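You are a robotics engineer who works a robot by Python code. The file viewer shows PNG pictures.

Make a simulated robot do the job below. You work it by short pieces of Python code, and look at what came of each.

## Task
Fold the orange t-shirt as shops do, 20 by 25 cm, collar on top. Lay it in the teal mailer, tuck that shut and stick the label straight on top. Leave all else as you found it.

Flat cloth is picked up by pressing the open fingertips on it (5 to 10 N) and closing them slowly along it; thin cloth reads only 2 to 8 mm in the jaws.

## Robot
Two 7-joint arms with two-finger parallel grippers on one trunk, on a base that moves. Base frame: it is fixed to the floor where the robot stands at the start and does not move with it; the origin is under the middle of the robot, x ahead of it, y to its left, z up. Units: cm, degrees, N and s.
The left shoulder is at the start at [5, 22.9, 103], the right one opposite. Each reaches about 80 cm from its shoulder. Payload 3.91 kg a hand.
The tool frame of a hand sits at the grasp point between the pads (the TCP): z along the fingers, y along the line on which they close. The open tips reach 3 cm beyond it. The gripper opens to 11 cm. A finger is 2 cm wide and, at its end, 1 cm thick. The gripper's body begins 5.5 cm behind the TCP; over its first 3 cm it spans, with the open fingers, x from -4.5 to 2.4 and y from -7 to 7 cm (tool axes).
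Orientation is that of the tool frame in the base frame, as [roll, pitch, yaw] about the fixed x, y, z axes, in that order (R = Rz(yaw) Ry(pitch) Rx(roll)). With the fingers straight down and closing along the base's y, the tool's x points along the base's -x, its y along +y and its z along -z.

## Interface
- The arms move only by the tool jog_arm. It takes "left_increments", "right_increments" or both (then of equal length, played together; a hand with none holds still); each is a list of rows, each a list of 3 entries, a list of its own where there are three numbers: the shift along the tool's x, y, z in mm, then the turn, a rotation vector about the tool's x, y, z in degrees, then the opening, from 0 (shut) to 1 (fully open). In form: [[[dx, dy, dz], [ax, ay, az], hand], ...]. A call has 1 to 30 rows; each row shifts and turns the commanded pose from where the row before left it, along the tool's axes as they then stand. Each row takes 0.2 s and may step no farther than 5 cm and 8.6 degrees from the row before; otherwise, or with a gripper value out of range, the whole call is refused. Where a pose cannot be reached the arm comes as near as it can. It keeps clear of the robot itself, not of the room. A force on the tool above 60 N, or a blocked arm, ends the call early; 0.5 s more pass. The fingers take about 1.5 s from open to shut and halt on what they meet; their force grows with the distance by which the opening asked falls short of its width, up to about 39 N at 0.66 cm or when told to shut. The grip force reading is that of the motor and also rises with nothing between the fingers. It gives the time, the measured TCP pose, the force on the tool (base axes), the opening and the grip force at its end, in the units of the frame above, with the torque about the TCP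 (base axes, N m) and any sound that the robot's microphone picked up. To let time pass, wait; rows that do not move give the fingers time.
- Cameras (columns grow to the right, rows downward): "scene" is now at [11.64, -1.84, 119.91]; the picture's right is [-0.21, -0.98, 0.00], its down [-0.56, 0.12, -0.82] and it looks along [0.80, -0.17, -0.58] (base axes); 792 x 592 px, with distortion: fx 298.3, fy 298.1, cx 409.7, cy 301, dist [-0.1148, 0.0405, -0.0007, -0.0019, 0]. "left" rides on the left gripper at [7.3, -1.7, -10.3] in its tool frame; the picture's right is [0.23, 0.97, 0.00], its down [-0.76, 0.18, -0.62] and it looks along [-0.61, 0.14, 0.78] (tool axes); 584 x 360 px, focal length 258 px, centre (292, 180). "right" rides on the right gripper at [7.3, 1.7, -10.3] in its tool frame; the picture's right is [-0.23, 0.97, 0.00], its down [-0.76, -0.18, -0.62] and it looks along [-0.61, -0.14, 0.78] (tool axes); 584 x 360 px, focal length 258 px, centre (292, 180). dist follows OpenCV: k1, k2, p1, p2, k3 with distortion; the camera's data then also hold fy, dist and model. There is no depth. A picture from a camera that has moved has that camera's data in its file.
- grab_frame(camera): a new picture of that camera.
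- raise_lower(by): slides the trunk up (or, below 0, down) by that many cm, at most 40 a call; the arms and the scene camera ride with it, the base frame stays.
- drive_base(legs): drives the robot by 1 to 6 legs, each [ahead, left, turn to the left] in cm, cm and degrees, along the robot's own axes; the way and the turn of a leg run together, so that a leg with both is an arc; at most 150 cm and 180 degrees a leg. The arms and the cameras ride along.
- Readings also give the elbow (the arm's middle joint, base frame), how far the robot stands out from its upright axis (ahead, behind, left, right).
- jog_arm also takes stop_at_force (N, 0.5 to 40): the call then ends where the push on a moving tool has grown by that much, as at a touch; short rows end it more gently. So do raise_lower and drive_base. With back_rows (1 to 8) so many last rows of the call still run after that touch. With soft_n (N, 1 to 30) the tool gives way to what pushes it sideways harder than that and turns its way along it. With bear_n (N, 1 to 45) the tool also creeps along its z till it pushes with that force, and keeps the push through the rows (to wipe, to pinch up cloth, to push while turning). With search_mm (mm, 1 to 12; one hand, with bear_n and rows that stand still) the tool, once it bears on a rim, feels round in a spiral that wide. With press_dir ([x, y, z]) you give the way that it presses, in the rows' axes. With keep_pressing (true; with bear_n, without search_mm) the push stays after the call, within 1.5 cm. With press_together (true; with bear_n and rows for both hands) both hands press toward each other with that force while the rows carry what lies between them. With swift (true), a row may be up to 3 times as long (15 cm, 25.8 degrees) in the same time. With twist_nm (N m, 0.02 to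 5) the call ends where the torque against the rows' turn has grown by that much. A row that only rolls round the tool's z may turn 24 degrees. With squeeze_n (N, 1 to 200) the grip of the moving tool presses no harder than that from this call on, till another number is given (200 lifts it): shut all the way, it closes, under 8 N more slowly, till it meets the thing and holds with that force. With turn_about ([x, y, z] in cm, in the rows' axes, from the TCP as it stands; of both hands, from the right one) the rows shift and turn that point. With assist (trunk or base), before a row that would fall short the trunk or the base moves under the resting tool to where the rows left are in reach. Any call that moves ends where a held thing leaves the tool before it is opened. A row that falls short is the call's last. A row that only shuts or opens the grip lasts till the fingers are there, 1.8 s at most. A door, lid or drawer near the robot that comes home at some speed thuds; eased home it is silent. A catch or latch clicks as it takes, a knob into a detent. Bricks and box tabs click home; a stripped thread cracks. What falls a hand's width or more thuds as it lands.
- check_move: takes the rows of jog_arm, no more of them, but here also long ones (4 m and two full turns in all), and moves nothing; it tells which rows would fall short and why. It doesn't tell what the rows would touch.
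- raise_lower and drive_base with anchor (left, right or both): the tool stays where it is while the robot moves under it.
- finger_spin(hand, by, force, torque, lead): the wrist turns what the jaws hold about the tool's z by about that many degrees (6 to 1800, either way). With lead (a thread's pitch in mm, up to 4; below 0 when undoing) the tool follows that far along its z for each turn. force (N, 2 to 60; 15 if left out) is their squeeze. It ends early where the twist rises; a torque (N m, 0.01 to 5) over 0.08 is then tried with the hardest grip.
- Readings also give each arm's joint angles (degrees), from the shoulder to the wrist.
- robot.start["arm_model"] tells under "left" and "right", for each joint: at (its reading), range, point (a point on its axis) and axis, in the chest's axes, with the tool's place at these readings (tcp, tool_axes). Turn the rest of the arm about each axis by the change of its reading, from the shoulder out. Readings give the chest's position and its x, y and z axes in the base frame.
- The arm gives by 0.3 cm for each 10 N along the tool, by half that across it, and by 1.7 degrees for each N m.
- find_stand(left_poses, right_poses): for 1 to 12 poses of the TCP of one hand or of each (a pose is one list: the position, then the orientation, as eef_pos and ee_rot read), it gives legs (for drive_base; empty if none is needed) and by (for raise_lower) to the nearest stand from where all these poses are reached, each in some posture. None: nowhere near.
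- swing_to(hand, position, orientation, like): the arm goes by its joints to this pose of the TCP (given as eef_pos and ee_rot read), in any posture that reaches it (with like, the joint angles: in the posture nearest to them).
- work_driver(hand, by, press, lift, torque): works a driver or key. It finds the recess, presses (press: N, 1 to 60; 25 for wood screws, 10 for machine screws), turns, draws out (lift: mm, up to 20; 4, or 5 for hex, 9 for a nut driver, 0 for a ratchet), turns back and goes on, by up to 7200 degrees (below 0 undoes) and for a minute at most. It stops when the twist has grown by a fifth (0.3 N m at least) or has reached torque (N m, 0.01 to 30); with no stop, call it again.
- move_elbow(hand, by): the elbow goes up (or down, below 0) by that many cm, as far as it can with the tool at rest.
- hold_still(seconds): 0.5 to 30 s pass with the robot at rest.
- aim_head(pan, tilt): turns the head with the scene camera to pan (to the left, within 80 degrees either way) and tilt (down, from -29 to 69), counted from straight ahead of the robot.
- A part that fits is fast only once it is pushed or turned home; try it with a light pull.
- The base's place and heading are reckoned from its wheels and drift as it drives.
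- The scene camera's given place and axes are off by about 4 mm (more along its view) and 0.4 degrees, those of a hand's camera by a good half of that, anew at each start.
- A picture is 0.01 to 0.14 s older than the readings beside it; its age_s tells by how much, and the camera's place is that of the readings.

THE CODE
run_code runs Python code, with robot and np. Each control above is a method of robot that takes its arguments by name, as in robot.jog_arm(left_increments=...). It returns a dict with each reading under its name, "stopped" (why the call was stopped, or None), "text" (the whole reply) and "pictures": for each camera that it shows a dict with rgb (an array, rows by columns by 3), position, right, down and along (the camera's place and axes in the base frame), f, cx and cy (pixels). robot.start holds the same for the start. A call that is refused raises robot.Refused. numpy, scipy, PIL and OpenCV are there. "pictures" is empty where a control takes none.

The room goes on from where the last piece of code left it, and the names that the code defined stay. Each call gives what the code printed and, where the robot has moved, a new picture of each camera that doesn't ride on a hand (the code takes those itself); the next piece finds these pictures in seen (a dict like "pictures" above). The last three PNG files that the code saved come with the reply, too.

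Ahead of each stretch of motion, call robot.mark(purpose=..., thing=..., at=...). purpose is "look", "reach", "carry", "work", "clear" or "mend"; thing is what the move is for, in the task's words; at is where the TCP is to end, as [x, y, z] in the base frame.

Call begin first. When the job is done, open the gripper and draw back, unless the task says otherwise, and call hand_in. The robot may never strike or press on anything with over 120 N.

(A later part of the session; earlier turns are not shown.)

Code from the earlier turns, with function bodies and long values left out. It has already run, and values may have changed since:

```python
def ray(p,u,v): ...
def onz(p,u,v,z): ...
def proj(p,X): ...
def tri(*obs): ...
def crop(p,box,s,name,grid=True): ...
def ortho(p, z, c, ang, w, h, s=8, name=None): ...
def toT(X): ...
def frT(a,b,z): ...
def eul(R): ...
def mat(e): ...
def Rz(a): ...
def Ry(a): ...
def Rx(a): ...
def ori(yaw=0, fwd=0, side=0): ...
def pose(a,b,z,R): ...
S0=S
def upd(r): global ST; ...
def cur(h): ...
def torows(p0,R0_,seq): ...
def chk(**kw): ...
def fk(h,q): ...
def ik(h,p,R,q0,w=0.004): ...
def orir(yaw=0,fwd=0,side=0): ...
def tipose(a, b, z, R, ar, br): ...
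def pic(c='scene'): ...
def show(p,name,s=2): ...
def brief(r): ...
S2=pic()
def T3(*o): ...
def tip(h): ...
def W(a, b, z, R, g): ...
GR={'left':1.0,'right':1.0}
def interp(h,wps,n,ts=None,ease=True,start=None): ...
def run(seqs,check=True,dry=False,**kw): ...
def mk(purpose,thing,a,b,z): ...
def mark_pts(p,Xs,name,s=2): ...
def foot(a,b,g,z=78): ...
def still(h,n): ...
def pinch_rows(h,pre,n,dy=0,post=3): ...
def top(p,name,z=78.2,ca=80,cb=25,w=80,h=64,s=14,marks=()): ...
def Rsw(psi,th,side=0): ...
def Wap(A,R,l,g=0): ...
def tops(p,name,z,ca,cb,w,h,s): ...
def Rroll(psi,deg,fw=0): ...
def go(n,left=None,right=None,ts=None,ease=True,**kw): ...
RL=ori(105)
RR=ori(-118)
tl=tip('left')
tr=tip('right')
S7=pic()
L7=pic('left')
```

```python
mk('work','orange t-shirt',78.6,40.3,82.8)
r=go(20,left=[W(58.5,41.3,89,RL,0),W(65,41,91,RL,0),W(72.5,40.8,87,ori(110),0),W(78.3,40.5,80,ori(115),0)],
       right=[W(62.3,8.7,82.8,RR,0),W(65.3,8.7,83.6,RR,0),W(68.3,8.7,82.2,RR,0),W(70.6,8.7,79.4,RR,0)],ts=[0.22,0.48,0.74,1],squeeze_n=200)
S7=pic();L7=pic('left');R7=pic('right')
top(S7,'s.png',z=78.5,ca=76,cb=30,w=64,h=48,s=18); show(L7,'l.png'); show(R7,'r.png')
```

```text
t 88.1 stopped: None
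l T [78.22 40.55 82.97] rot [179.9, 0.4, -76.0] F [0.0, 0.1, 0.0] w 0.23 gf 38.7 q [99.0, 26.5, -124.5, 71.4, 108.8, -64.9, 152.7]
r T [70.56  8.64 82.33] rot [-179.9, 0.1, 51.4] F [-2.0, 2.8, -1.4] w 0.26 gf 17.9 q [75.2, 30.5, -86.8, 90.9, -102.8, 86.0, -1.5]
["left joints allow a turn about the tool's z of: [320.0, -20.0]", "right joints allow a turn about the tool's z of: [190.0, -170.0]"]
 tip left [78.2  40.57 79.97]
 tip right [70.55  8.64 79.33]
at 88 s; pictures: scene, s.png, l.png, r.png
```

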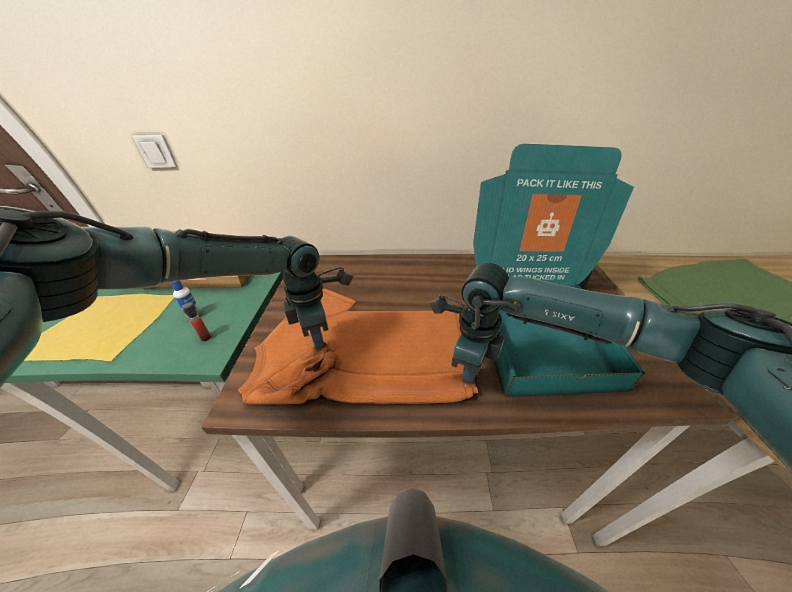

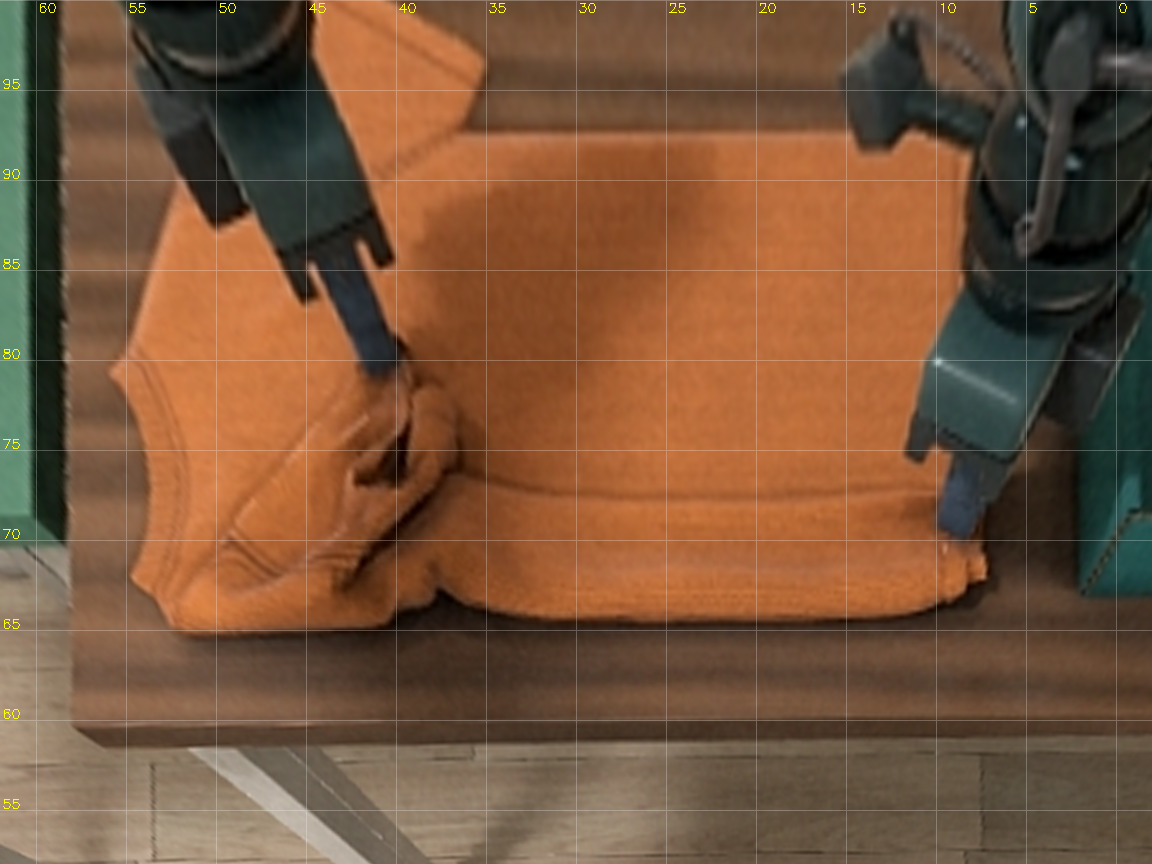

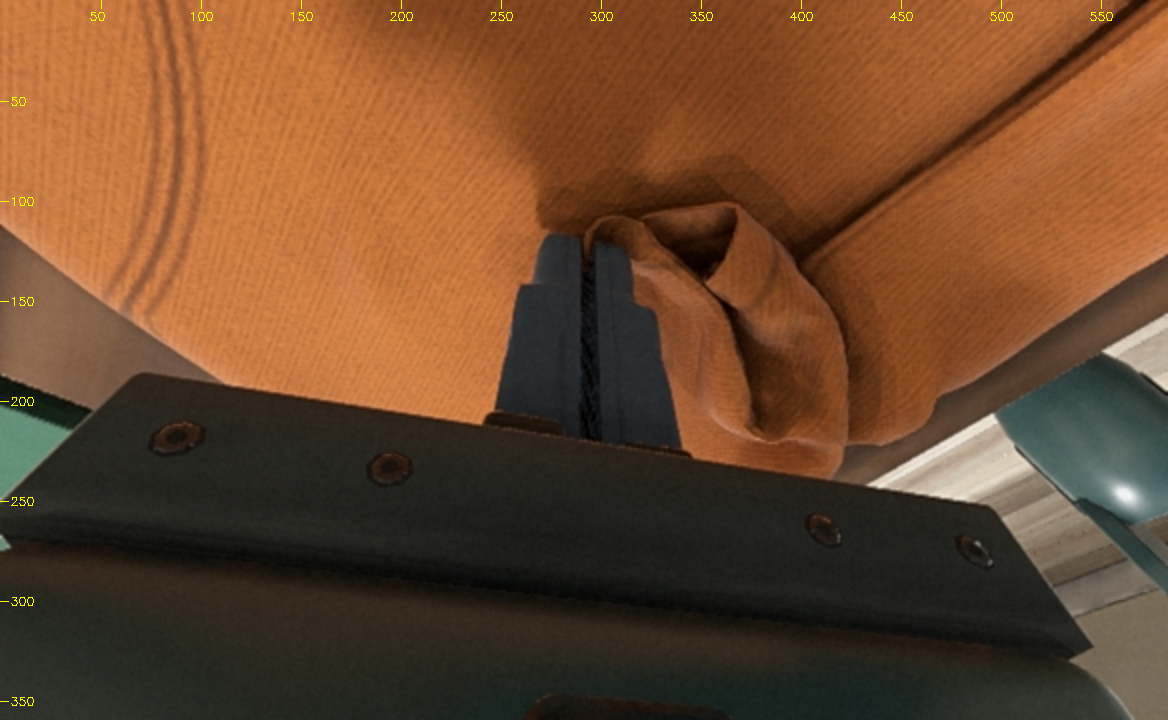

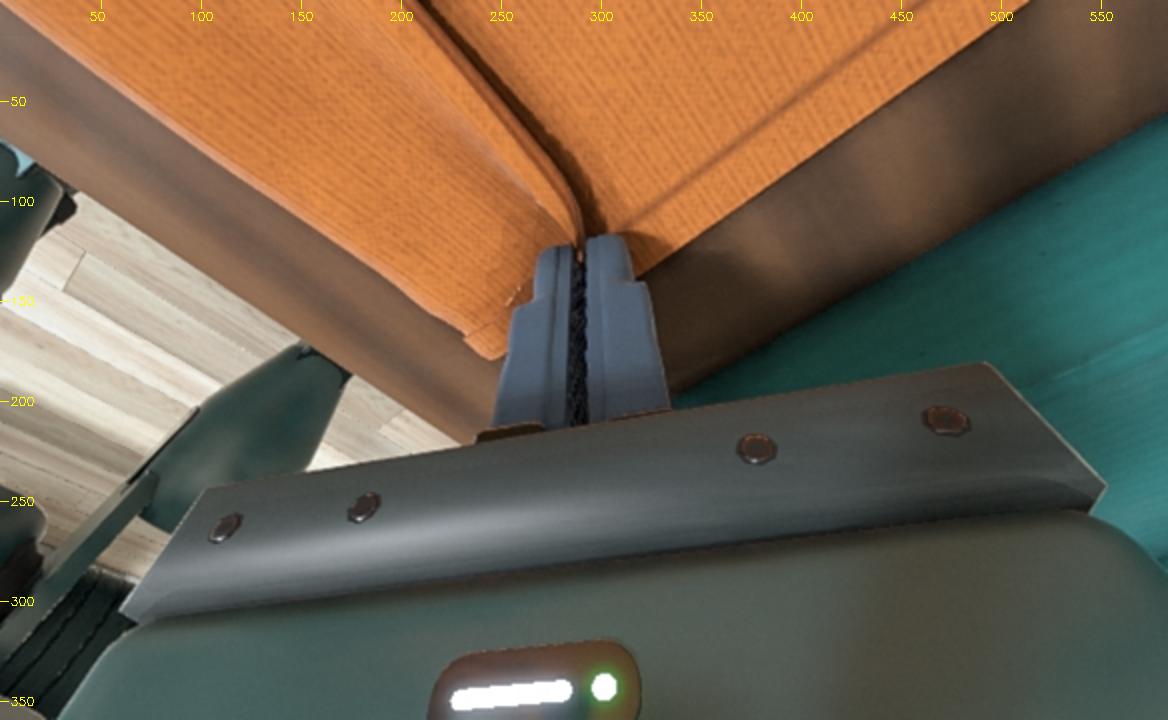

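```python
mk('clear','orange t-shirt',80,41,89)
r=go(12,left=[W(78.7,40.8,79.6,ori(115),1.5),W(80.8,42,79.5,ori(115),2.2),W(80.5,42,86,ori(105),2.2)],
       right=[W(71.0,8.4,79.2,RR,1.5),W(72.8,7.6,79.2,RR,2.2),W(76,9,86.5,ori(-110),3)],ts=[0.28,0.58,1])
S7=pic();L7=pic('left');R7=pic('right')
top(S7,'s.png',z=78.5,ca=76,cb=30,w=64,h=48,s=18); show(L7,'l.png'); crop(S7,(230,335,360,415),10,'r.png')
```

```text
t 91.2 stopped: None
l T [80.49 42.01 89.04] rot [-179.9, -0.2, -85.7] F [-0.1, 0.0, 0.0] w 2.23 gf 0.1 q [103.1, 27.1, -121.2, 66.2, 111.8, -72.4, 137.5]
r T [76.04  9.   89.48] rot [-180.0, 0.0, 58.8] F [-2.2, 2.2, -1.1] w 3.04 gf 0.0 q [83.0, 24.8, -83.3, 77.7, -97.0, 92.2, -17.1]
["left joints allow a turn about the tool's z of: [310.0, -40.0]", "right joints allow a turn about the tool's z of: [190.0, -150.0]"]
 tip left [80.5  42.   86.04]
 tip right [76.04  9.   86.48]
at 91 s; pictures: scene, s.png, l.png, r.png
```

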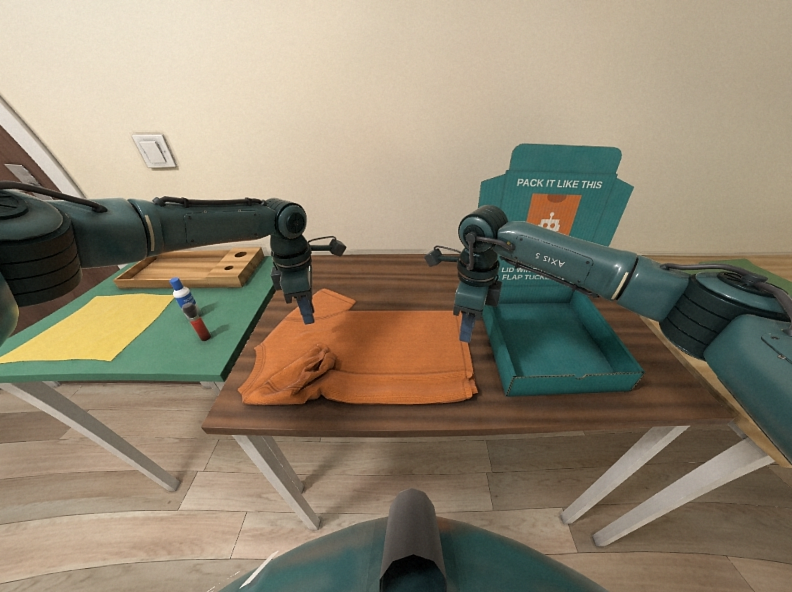

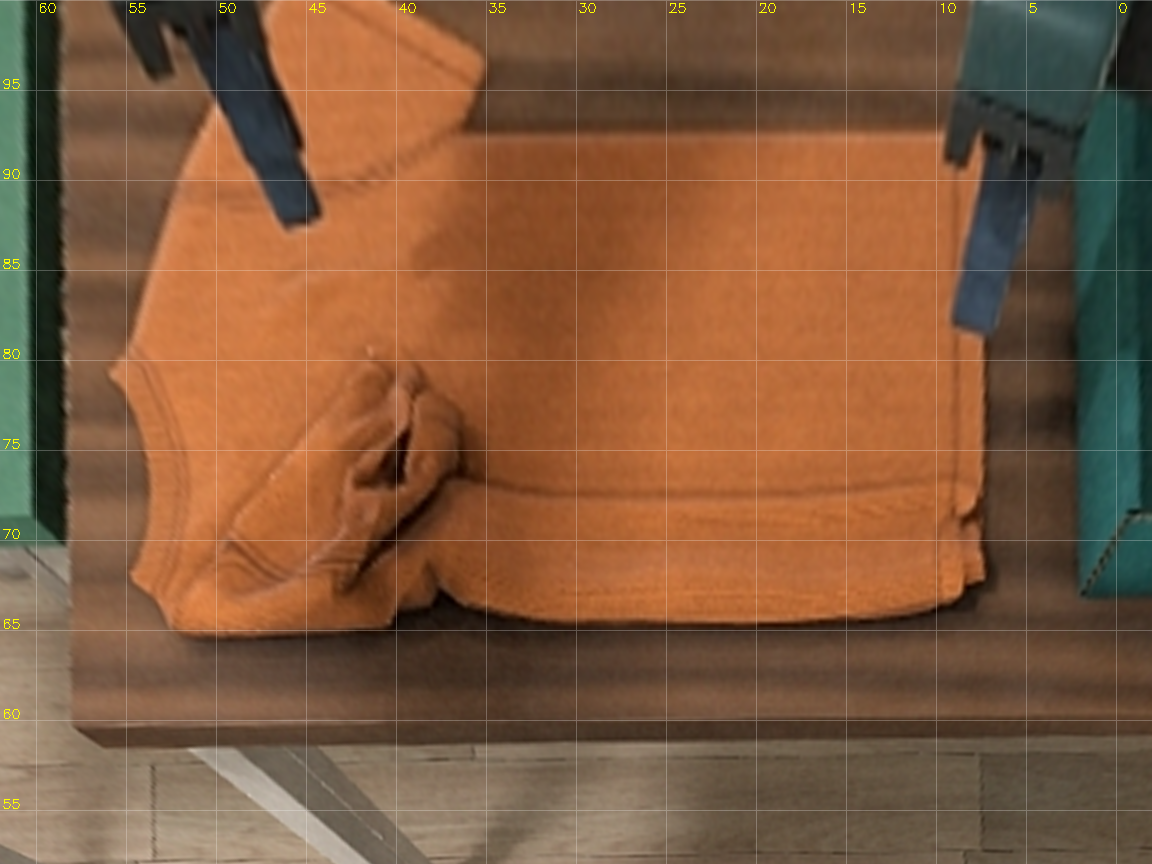

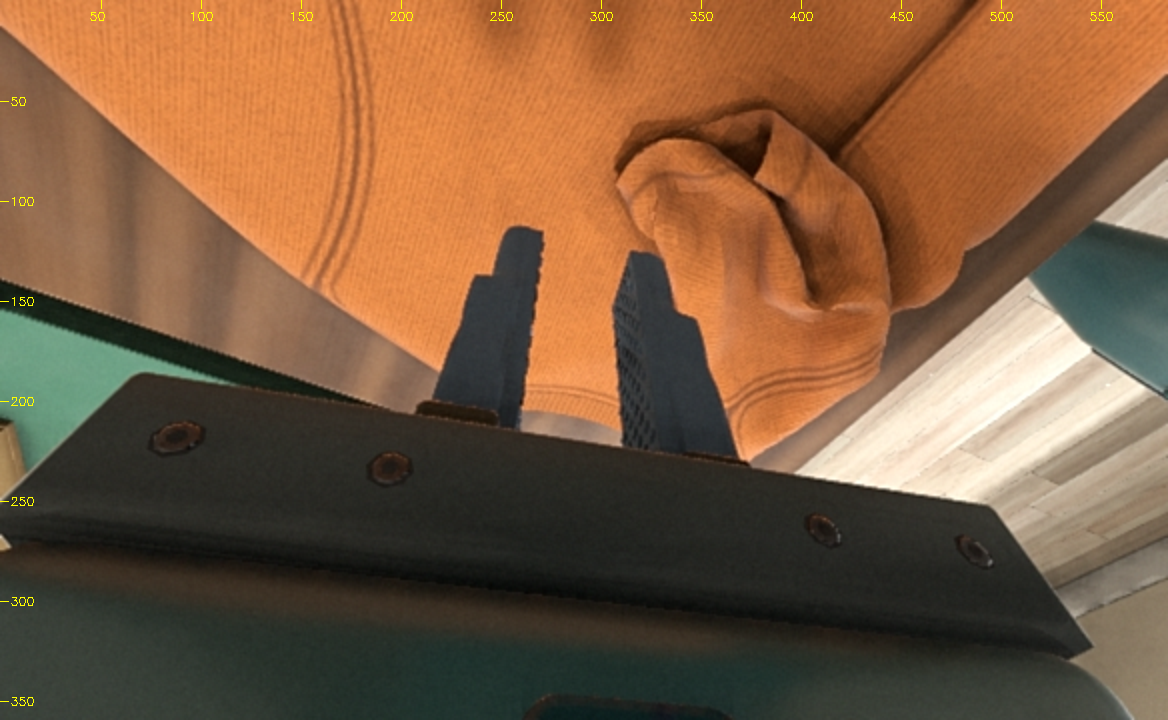

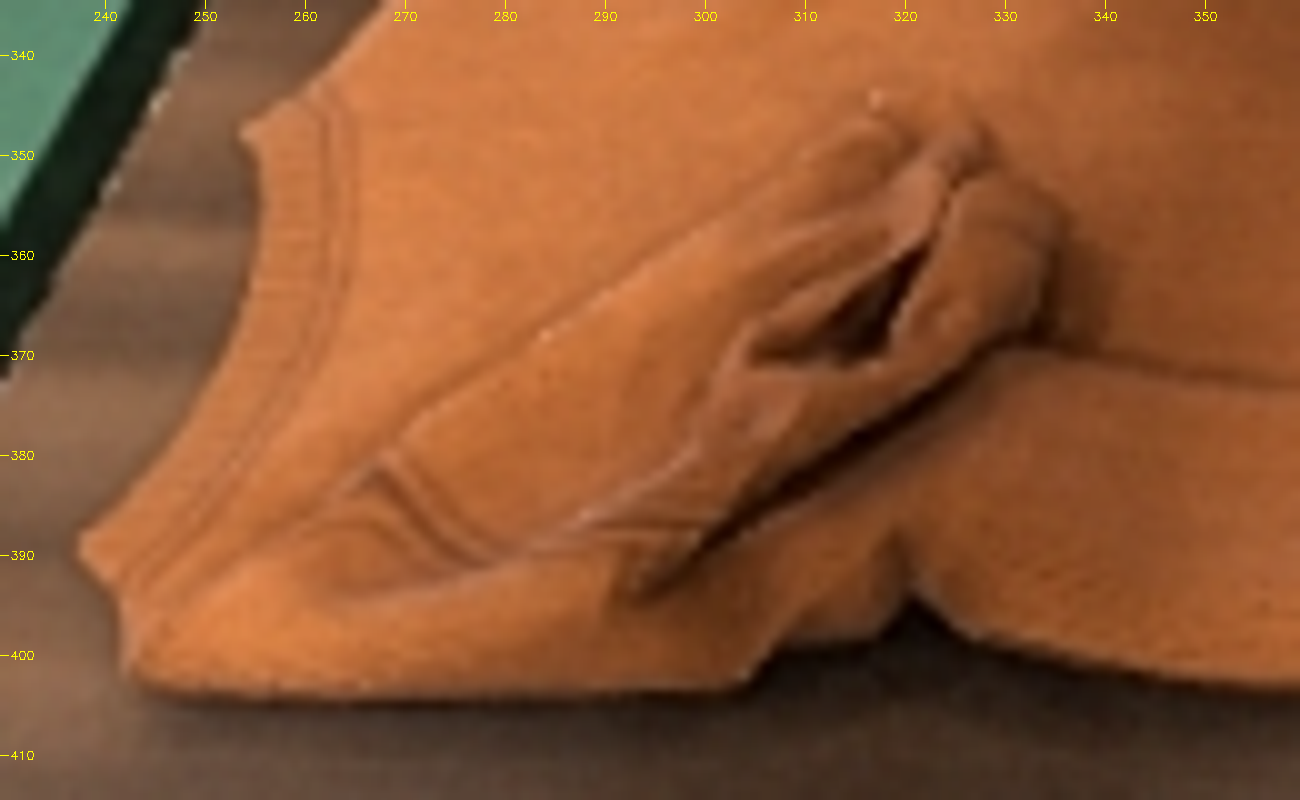

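```python
print('tip',T3((S7,317,345),(L7,309,90)))
print('low corner',T3((S7,328,352),(L7,385,55)))
print('pleat end',T3((S7,303.5,371),(L7,405,152)))
print('ridge',T3((S7,319,369),(L7,440,148)),T3((S7,281,390),(L7,440,178)))
top(L7,'l.png',z=79.8,ca=74,cb=43,w=22,h=22,s=40); show(R7,'r.png')
```

```text
tip (array([79.62, 41.04, 79.23]), [0.07, 0.07])
low corner (array([76.44, 36.92, 80.59]), [0.77, 0.77])
pleat end (array([70.59, 41.11, 81.33]), [0.1, 0.1])
ridge (array([70.01, 38.37, 82.89]), [0.67, 0.67]) (array([65.65, 42.75, 81.6 ]), [1.23, 1.23])
at 91 s; pictures: l.png, r.png
```

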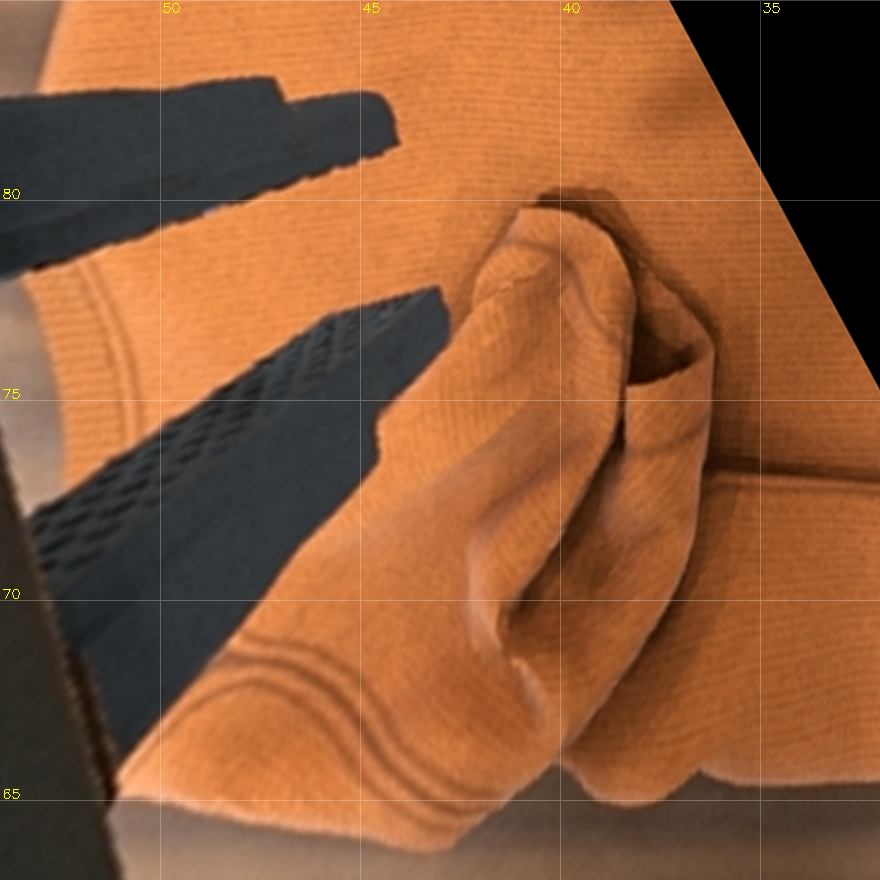

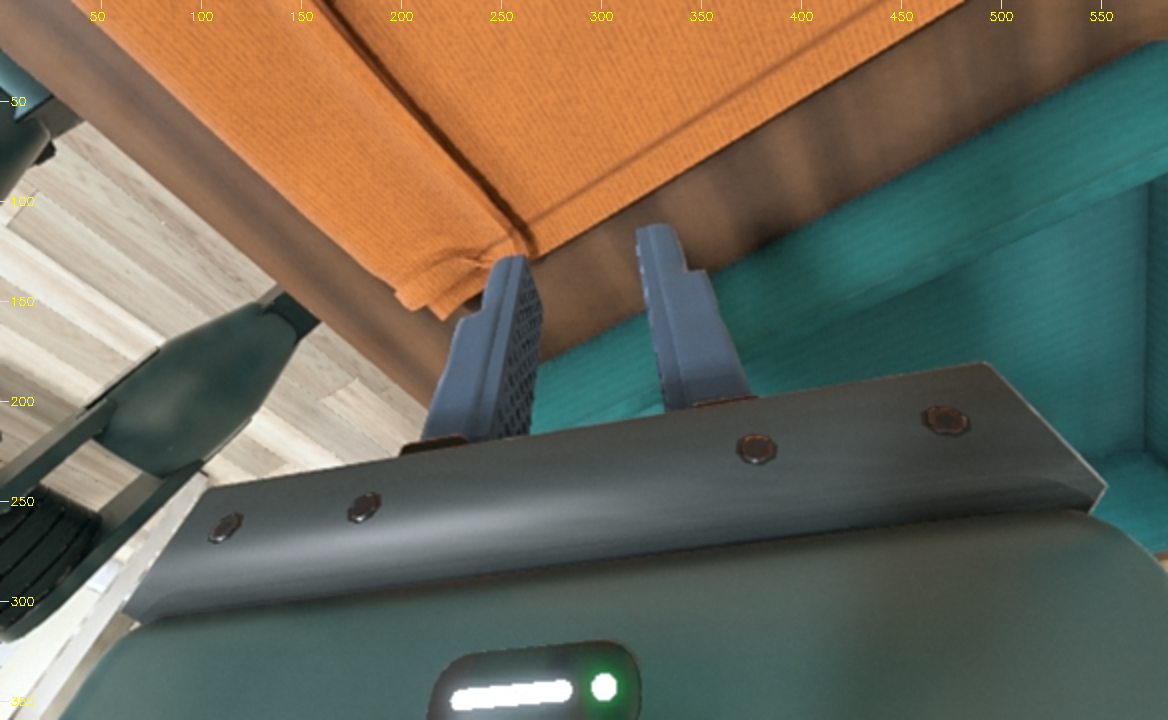

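```python
Rk=ori(80)
mk('mend','orange t-shirt',75,46,90)
r=go(16,left=[W(72.3,38.2,84.5,Rk,3.8),W(72,38.4,79.4,Rk,3.8),W(74,45.5,79.2,Rk,3.8),W(78,46,87,ori(95),3.2)],
       right=[W(74,10,87,ori(-102,0,-3),3.2),W(73,10.5,87,ori(-97,0,-6),3.2),W(72,11,87,ori(-92,0,-9),3.2),W(71,11,87,ori(-90,0,-10),3.2)],ts=[0.3,0.48,0.76,1])
S7=pic();L7=pic('left')
top(S7,'s.png',z=78.5,ca=84,cb=30,w=64,h=48,s=18); show(L7,'l.png')
```

```text
t 94.8 stopped: None
l T [77.99 45.95 90.06] rot [179.9, 0.1, -95.6] F [-0.1, 0.0, 0.0] w 3.22 gf 0.1 q [105.7, 35.7, -120.7, 74.9, 108.6, -73.5, 128.0]
r T [70.95 11.56 89.97] rot [179.8, 9.9, 79.3] F [-1.0, 2.0, -1.4] w 3.22 gf 0.1 q [86.3, 21.3, -88.9, 87.4, -97.7, 98.6, -24.2]
["left joints allow a turn about the tool's z of: [300.0, -50.0]", "right joints allow a turn about the tool's z of: [200.0, -140.0]"]
 tip left [77.99 45.95 87.06]
 tip right [70.96 11.04 87.01]
at 95 s; pictures: scene, s.png, l.png
```

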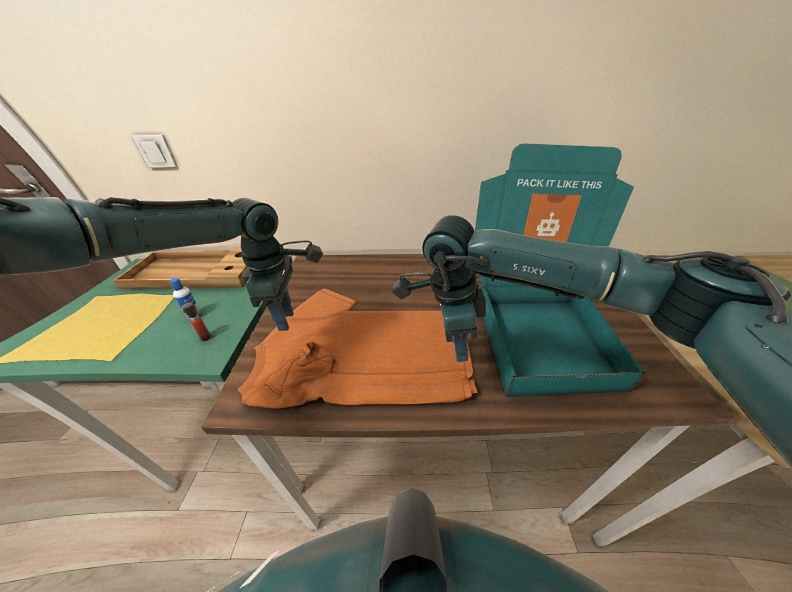

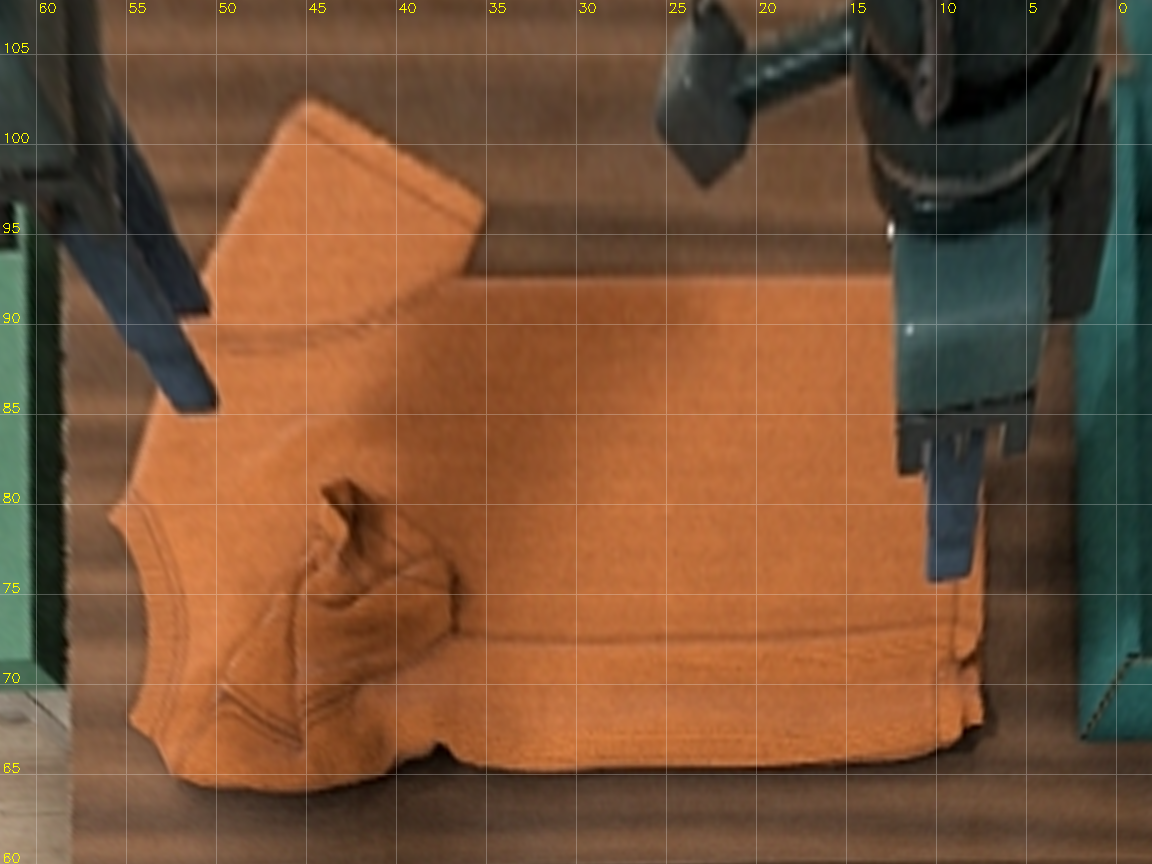

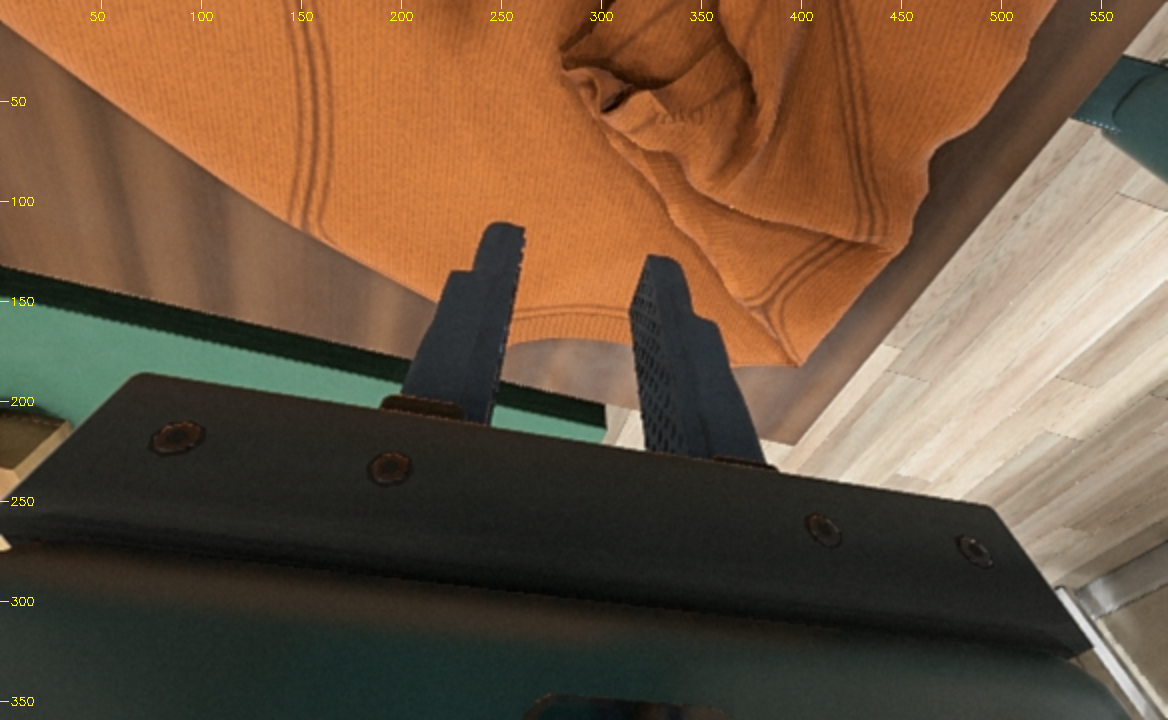

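```python
mk('reach','orange t-shirt',96,46,90)
r=robot.drive_base(legs=[[17.8,0,0]]); brief(r); print(toT(r['robot x, y, heading']),r['stands out'],r['chest position'])
S9=pic();L9=pic('left');R9=pic('right')
top(S9,'s.png',z=78.3,ca=84,cb=30,w=64,h=48,s=18); top(L9,'l.png',z=78.1,ca=98,cb=44,w=24,h=20,s=36); top(R9,'r.png',z=78.3,ca=90,cb=10,w=24,h=20,s=36)
```

```text
t 96.5 stopped: None
l T [95.9  46.26 89.97] rot [179.9, 0.1, -95.6] F [0.0, 0.0, 0.2] w 3.22 gf 0.0 q [105.7, 35.7, -120.7, 75.0, 108.5, -73.4, 128.0]
r T [88.96 11.83 89.95] rot [179.8, 9.9, 79.4] F [-1.2, 2.1, -1.6] w 3.22 gf 0.0 q [86.3, 21.3, -88.9, 87.4, -97.7, 98.6, -24.2]
[ 40.62  20.59 -10.4 ] [62.0, 30.0, 47.0, 38.0] [43.45, 12.62, 110.92]
at 97 s; pictures: scene, s.png, l.png, r.png
```

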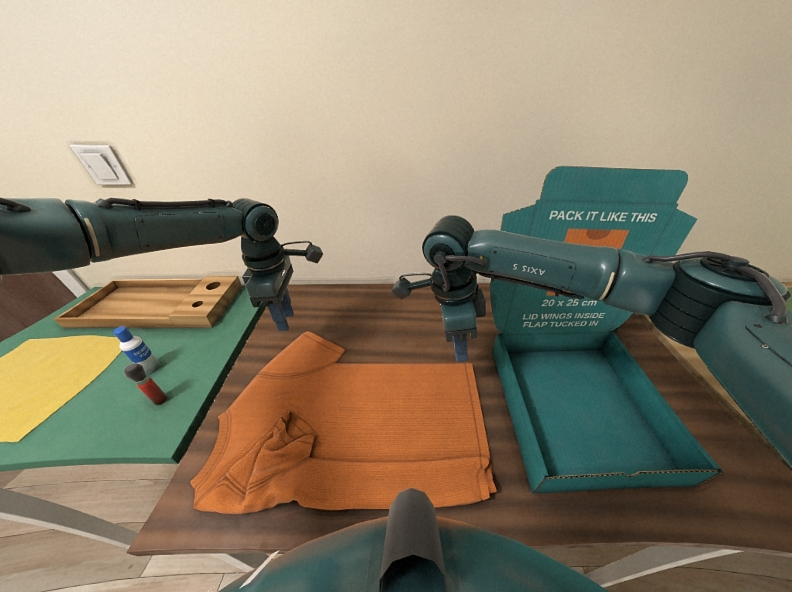

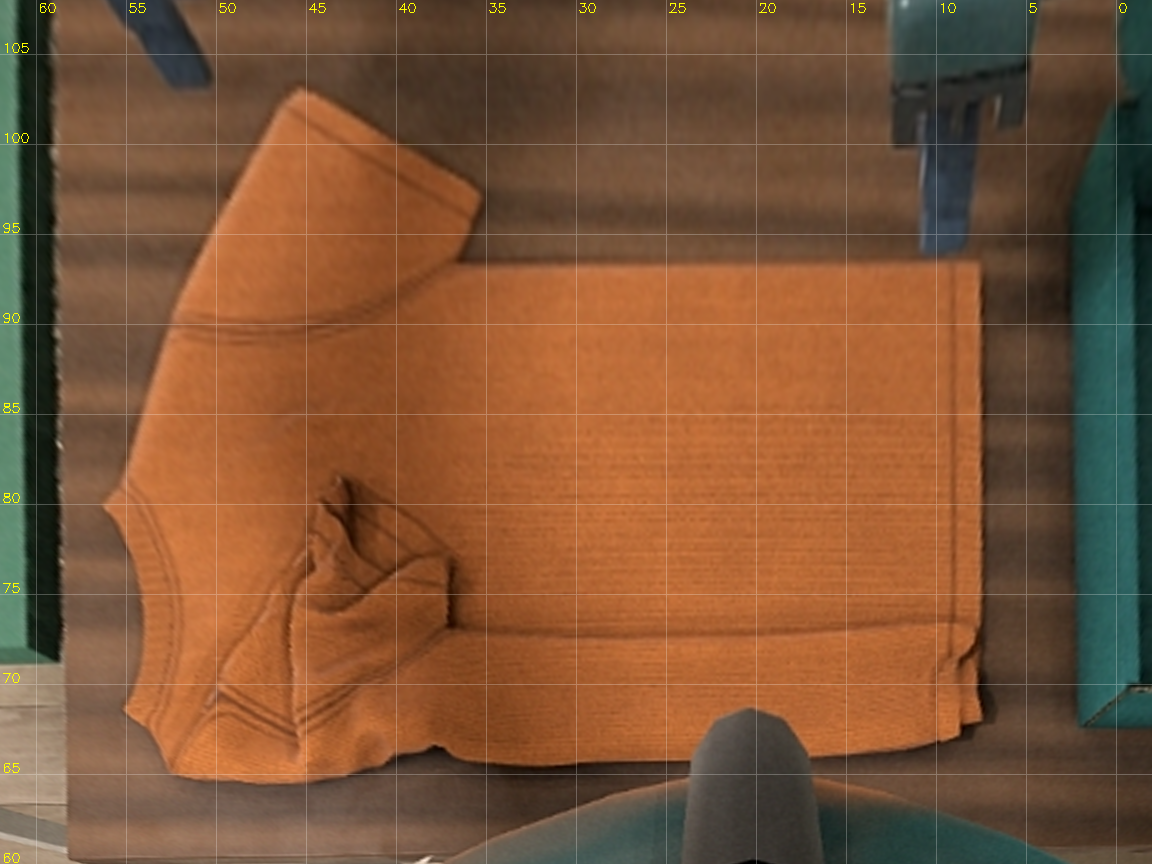

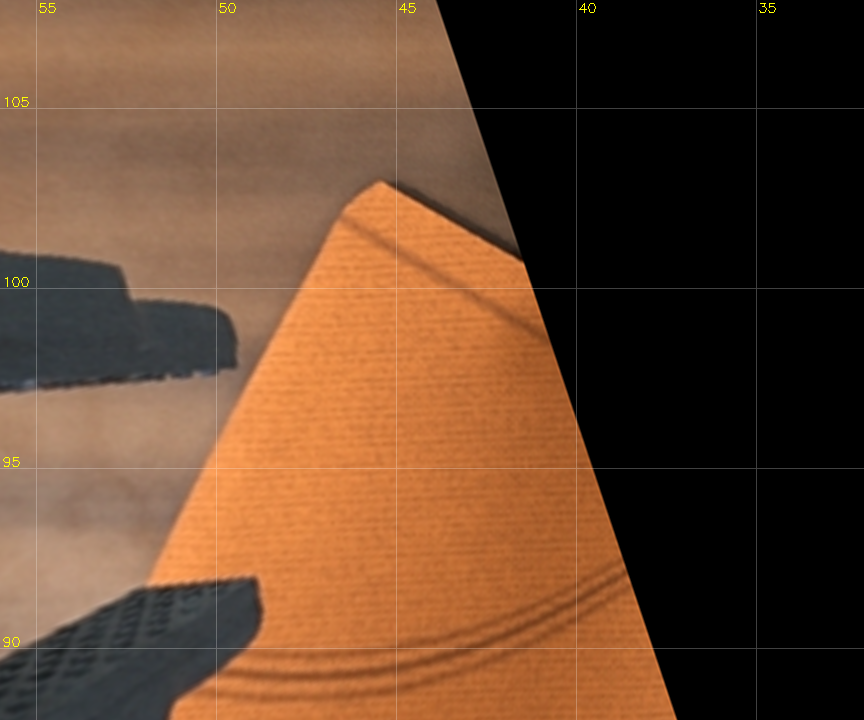

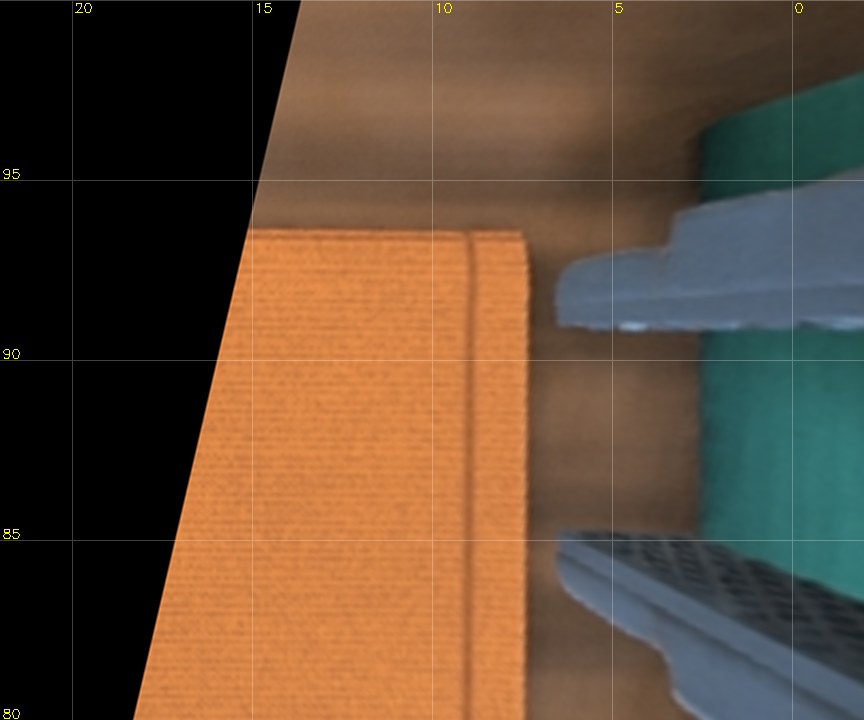

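```python
print('wing tip',T3((S9,502.5,214),(S2,481,181),(S0,383.5,144.5)))
RLg=Rroll(100,-3); RRg=ori(-90,0,-12)@Rx(3); print(toT(RLg[:,1]),toT(RRg[:,1]))
mk('reach','orange t-shirt',102.5,45,81)
r=go(10,left=[W(101.5,45.2,82,RLg,3.2),W(102.4,45.05,78.3,RLg,3.2)],right=[W(92.3,9.6,82,RRg,3.2),W(93.0,9.0,78.8,RRg,3.2)],ts=[0.6,1])
if r:
    r=robot.jog_arm(left_increments=still('left',5),right_increments=still('right',5),bear_n=5); brief(r); print(tip('left'),tip('right'))
    L7=pic('left');R7=pic('right'); crop(L7,(170,30,430,220),4.5,'l.png'); crop(R7,(160,30,420,220),4.5,'r.png')
```

```text
wing tip (array([ 97.96,   5.54, 109.49]), [0.22, 0.11, 0.16])
[-0.98 -0.17  0.05] [ 1.   -0.01 -0.05]
t 99.0 stopped: None
l T [102.62  45.06  81.34] rot [177.2, -0.1, -90.7] F [-0.3, 0.1, 0.4] w 3.22 gf 0.1 q [87.3, 17.5, -115.7, 36.1, 111.8, -75.1, 115.4]
r T [93.19  9.61 81.75] rot [-176.9, 12.0, 79.4] F [-1.4, 2.0, -1.7] w 3.22 gf 0.1 q [79.8, 16.8, -93.4, 69.8, -101.6, 92.3, -35.4]
["left joints allow a turn about the tool's z of: [280.0, -60.0]", "right joints allow a turn about the tool's z of: [210.0, -130.0]"]
 tip left [102.48  45.03  78.34]
 tip right [93.03  8.99 78.82]
t 100.2 stopped: None
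l T [102.57  45.08  80.73] rot [177.3, -0.1, -90.6] F [-0.2, 0.3, 6.3] w 3.25 gf 0.2 q [86.4, 17.2, -115.5, 35.2, 111.6, -74.6, 115.1]
r T [93.17  9.48 81.25] rot [-177.2, 11.9, 79.3] F [0.2, 2.8, 5.0] w 3.22 gf 0.5 q [79.3, 16.9, -93.6, 69.6, -102.1, 91.4, -35.6]
["left joints allow a turn about the tool's z of: [280.0, -60.0]", "right joints allow a turn about the tool's z of: [210.0, -130.0]"]
[102.43  45.05  77.73] [93.03  8.86 78.32]
at 100 s; pictures: scene, l.png, r.png
```

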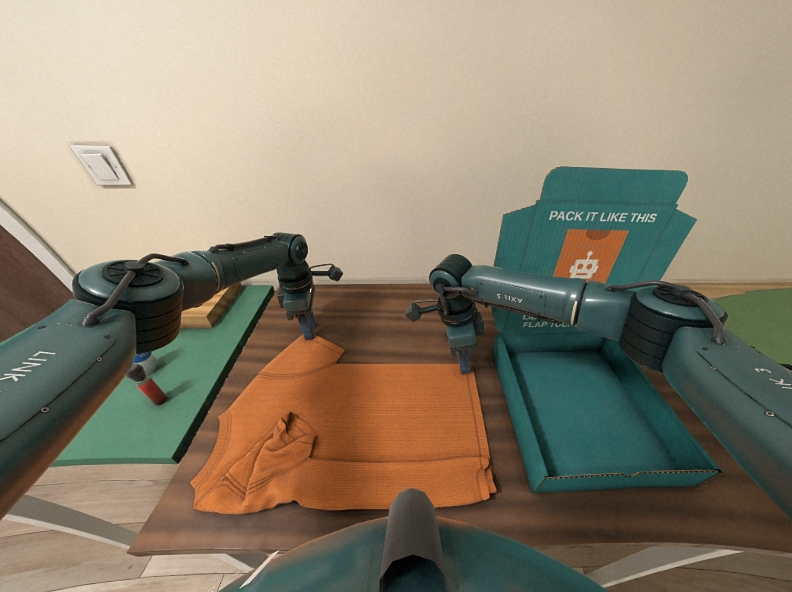

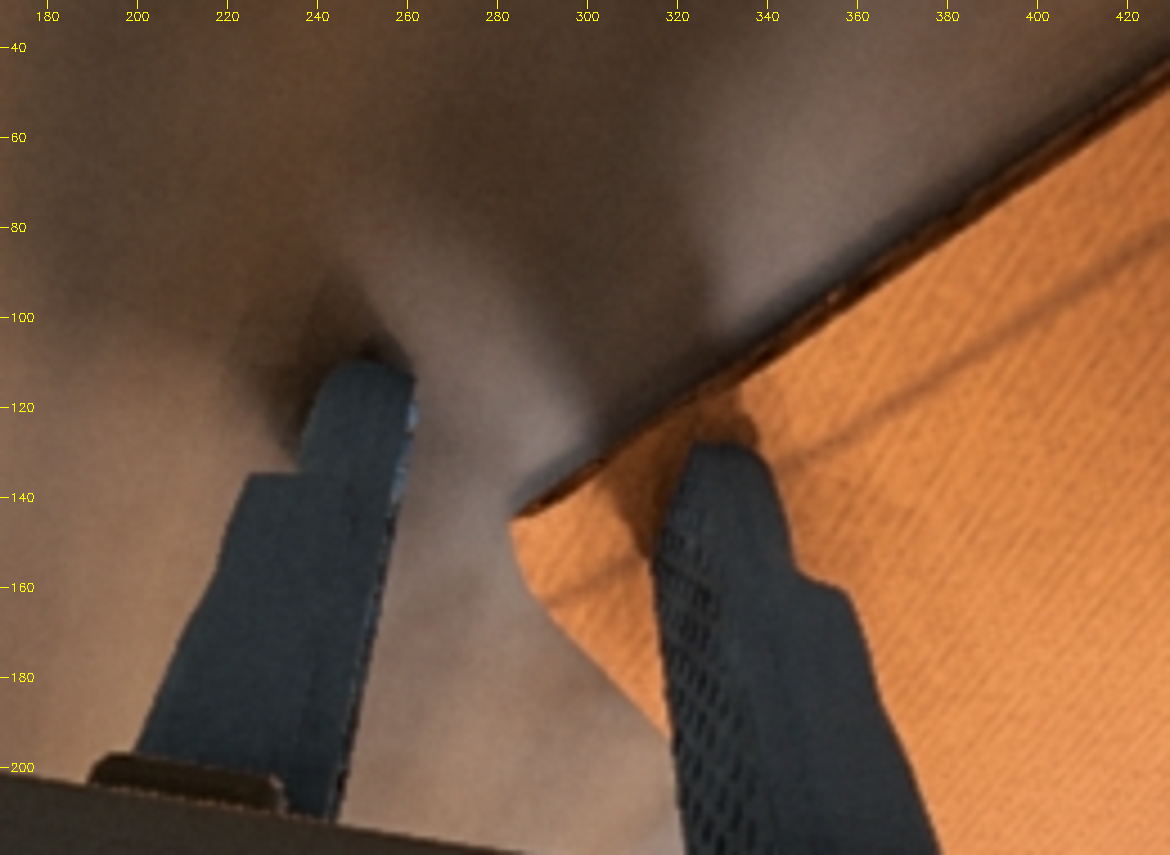

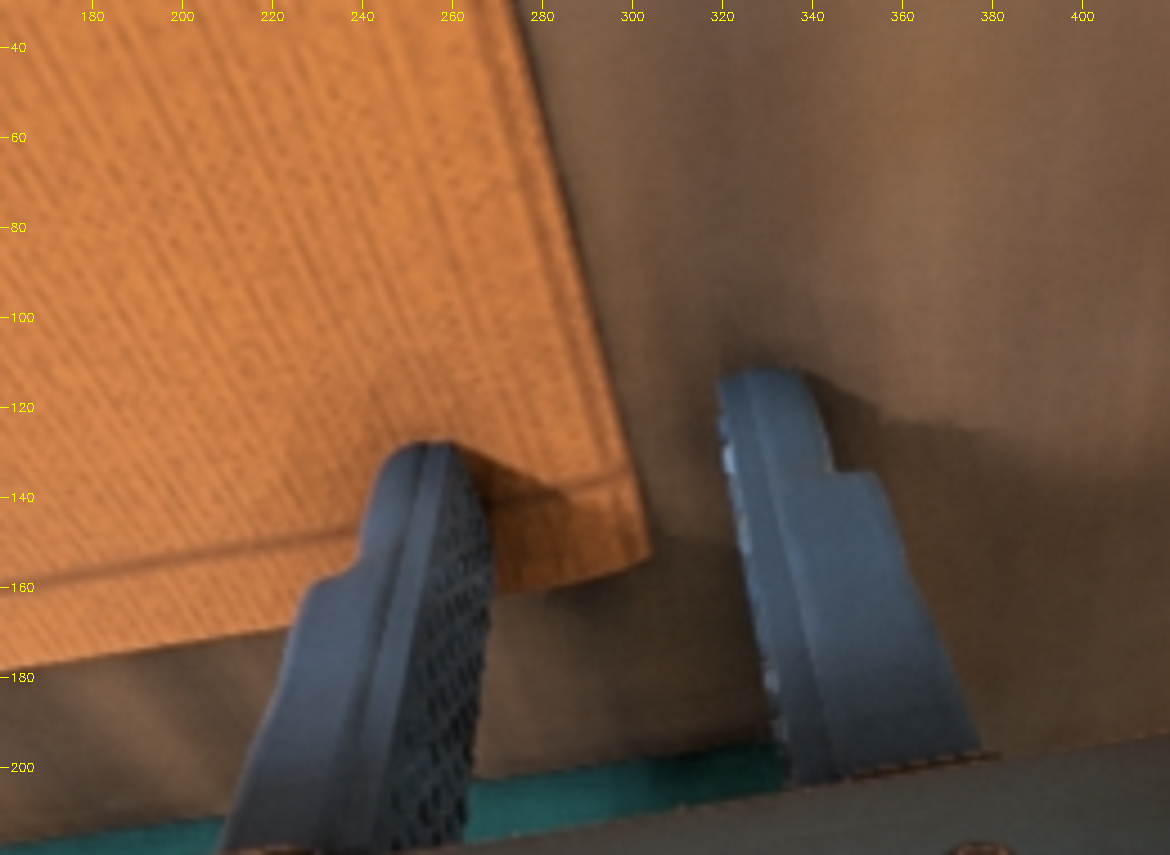

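```python
r=robot.jog_arm(left_increments=pinch_rows('left',0,10,dy=1.35,post=3),right_increments=pinch_rows('right',0,10,dy=-1.35,post=3),bear_n=5,squeeze_n=15); GR.update(left=0,right=0); brief(r); print(tip('left'),tip('right'))
tl=tip('left');tr=tip('right')
mk('work','orange t-shirt',99,45,85)
r=go(4,left=[W(tl[0]-1.2,tl[1],tl[2]+3.5,ori(98),0)],right=[W(tr[0]-0.5,tr[1],tr[2]+1.8,ori(-90,0,-11),0)])
L7=pic('left');R7=pic('right'); crop(L7,(170,30,430,220),4.5,'l.png'); crop(R7,(160,30,420,220),4.5,'r.png')
```

```text
t 103.2 stopped: None
l T [101.25  44.87  80.81] rot [177.2, 0.0, -90.6] F [1.2, -0.2, 4.3] w 0.23 gf 16.9 q [88.2, 20.9, -116.0, 44.1, 110.1, -73.1, 119.8]
r T [91.84  9.49 81.35] rot [-177.4, 11.8, 79.1] F [-0.3, 1.4, 4.4] w 0.17 gf 17.3 q [79.2, 18.8, -93.7, 74.4, -102.2, 91.8, -32.4]
["left joints allow a turn about the tool's z of: [290.0, -50.0]", "right joints allow a turn about the tool's z of: [220.0, -140.0]"]
[101.1   44.84  77.81] [91.7   8.87 78.42]
t 104.6 stopped: None
l T [99.89 44.79 84.04] rot [179.5, -0.3, -93.0] F [0.1, 0.2, -0.1] w 0.23 gf 16.3 q [93.9, 27.2, -116.0, 57.8, 107.0, -71.9, 124.5]
r T [91.19  9.41 82.84] rot [-179.5, 11.3, 79.2] F [-1.5, 2.0, -1.9] w 0.17 gf 17.0 q [80.5, 21.2, -93.2, 80.0, -102.8, 92.0, -29.8]
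["left joints allow a turn about the tool's z of: [290.0, -50.0]", "right joints allow a turn about the tool's z of: [210.0, -140.0]"]
 tip left [99.86 44.77 81.04]
 tip right [91.17  8.83 79.9 ]
at 105 s; pictures: scene, l.png, r.png
```

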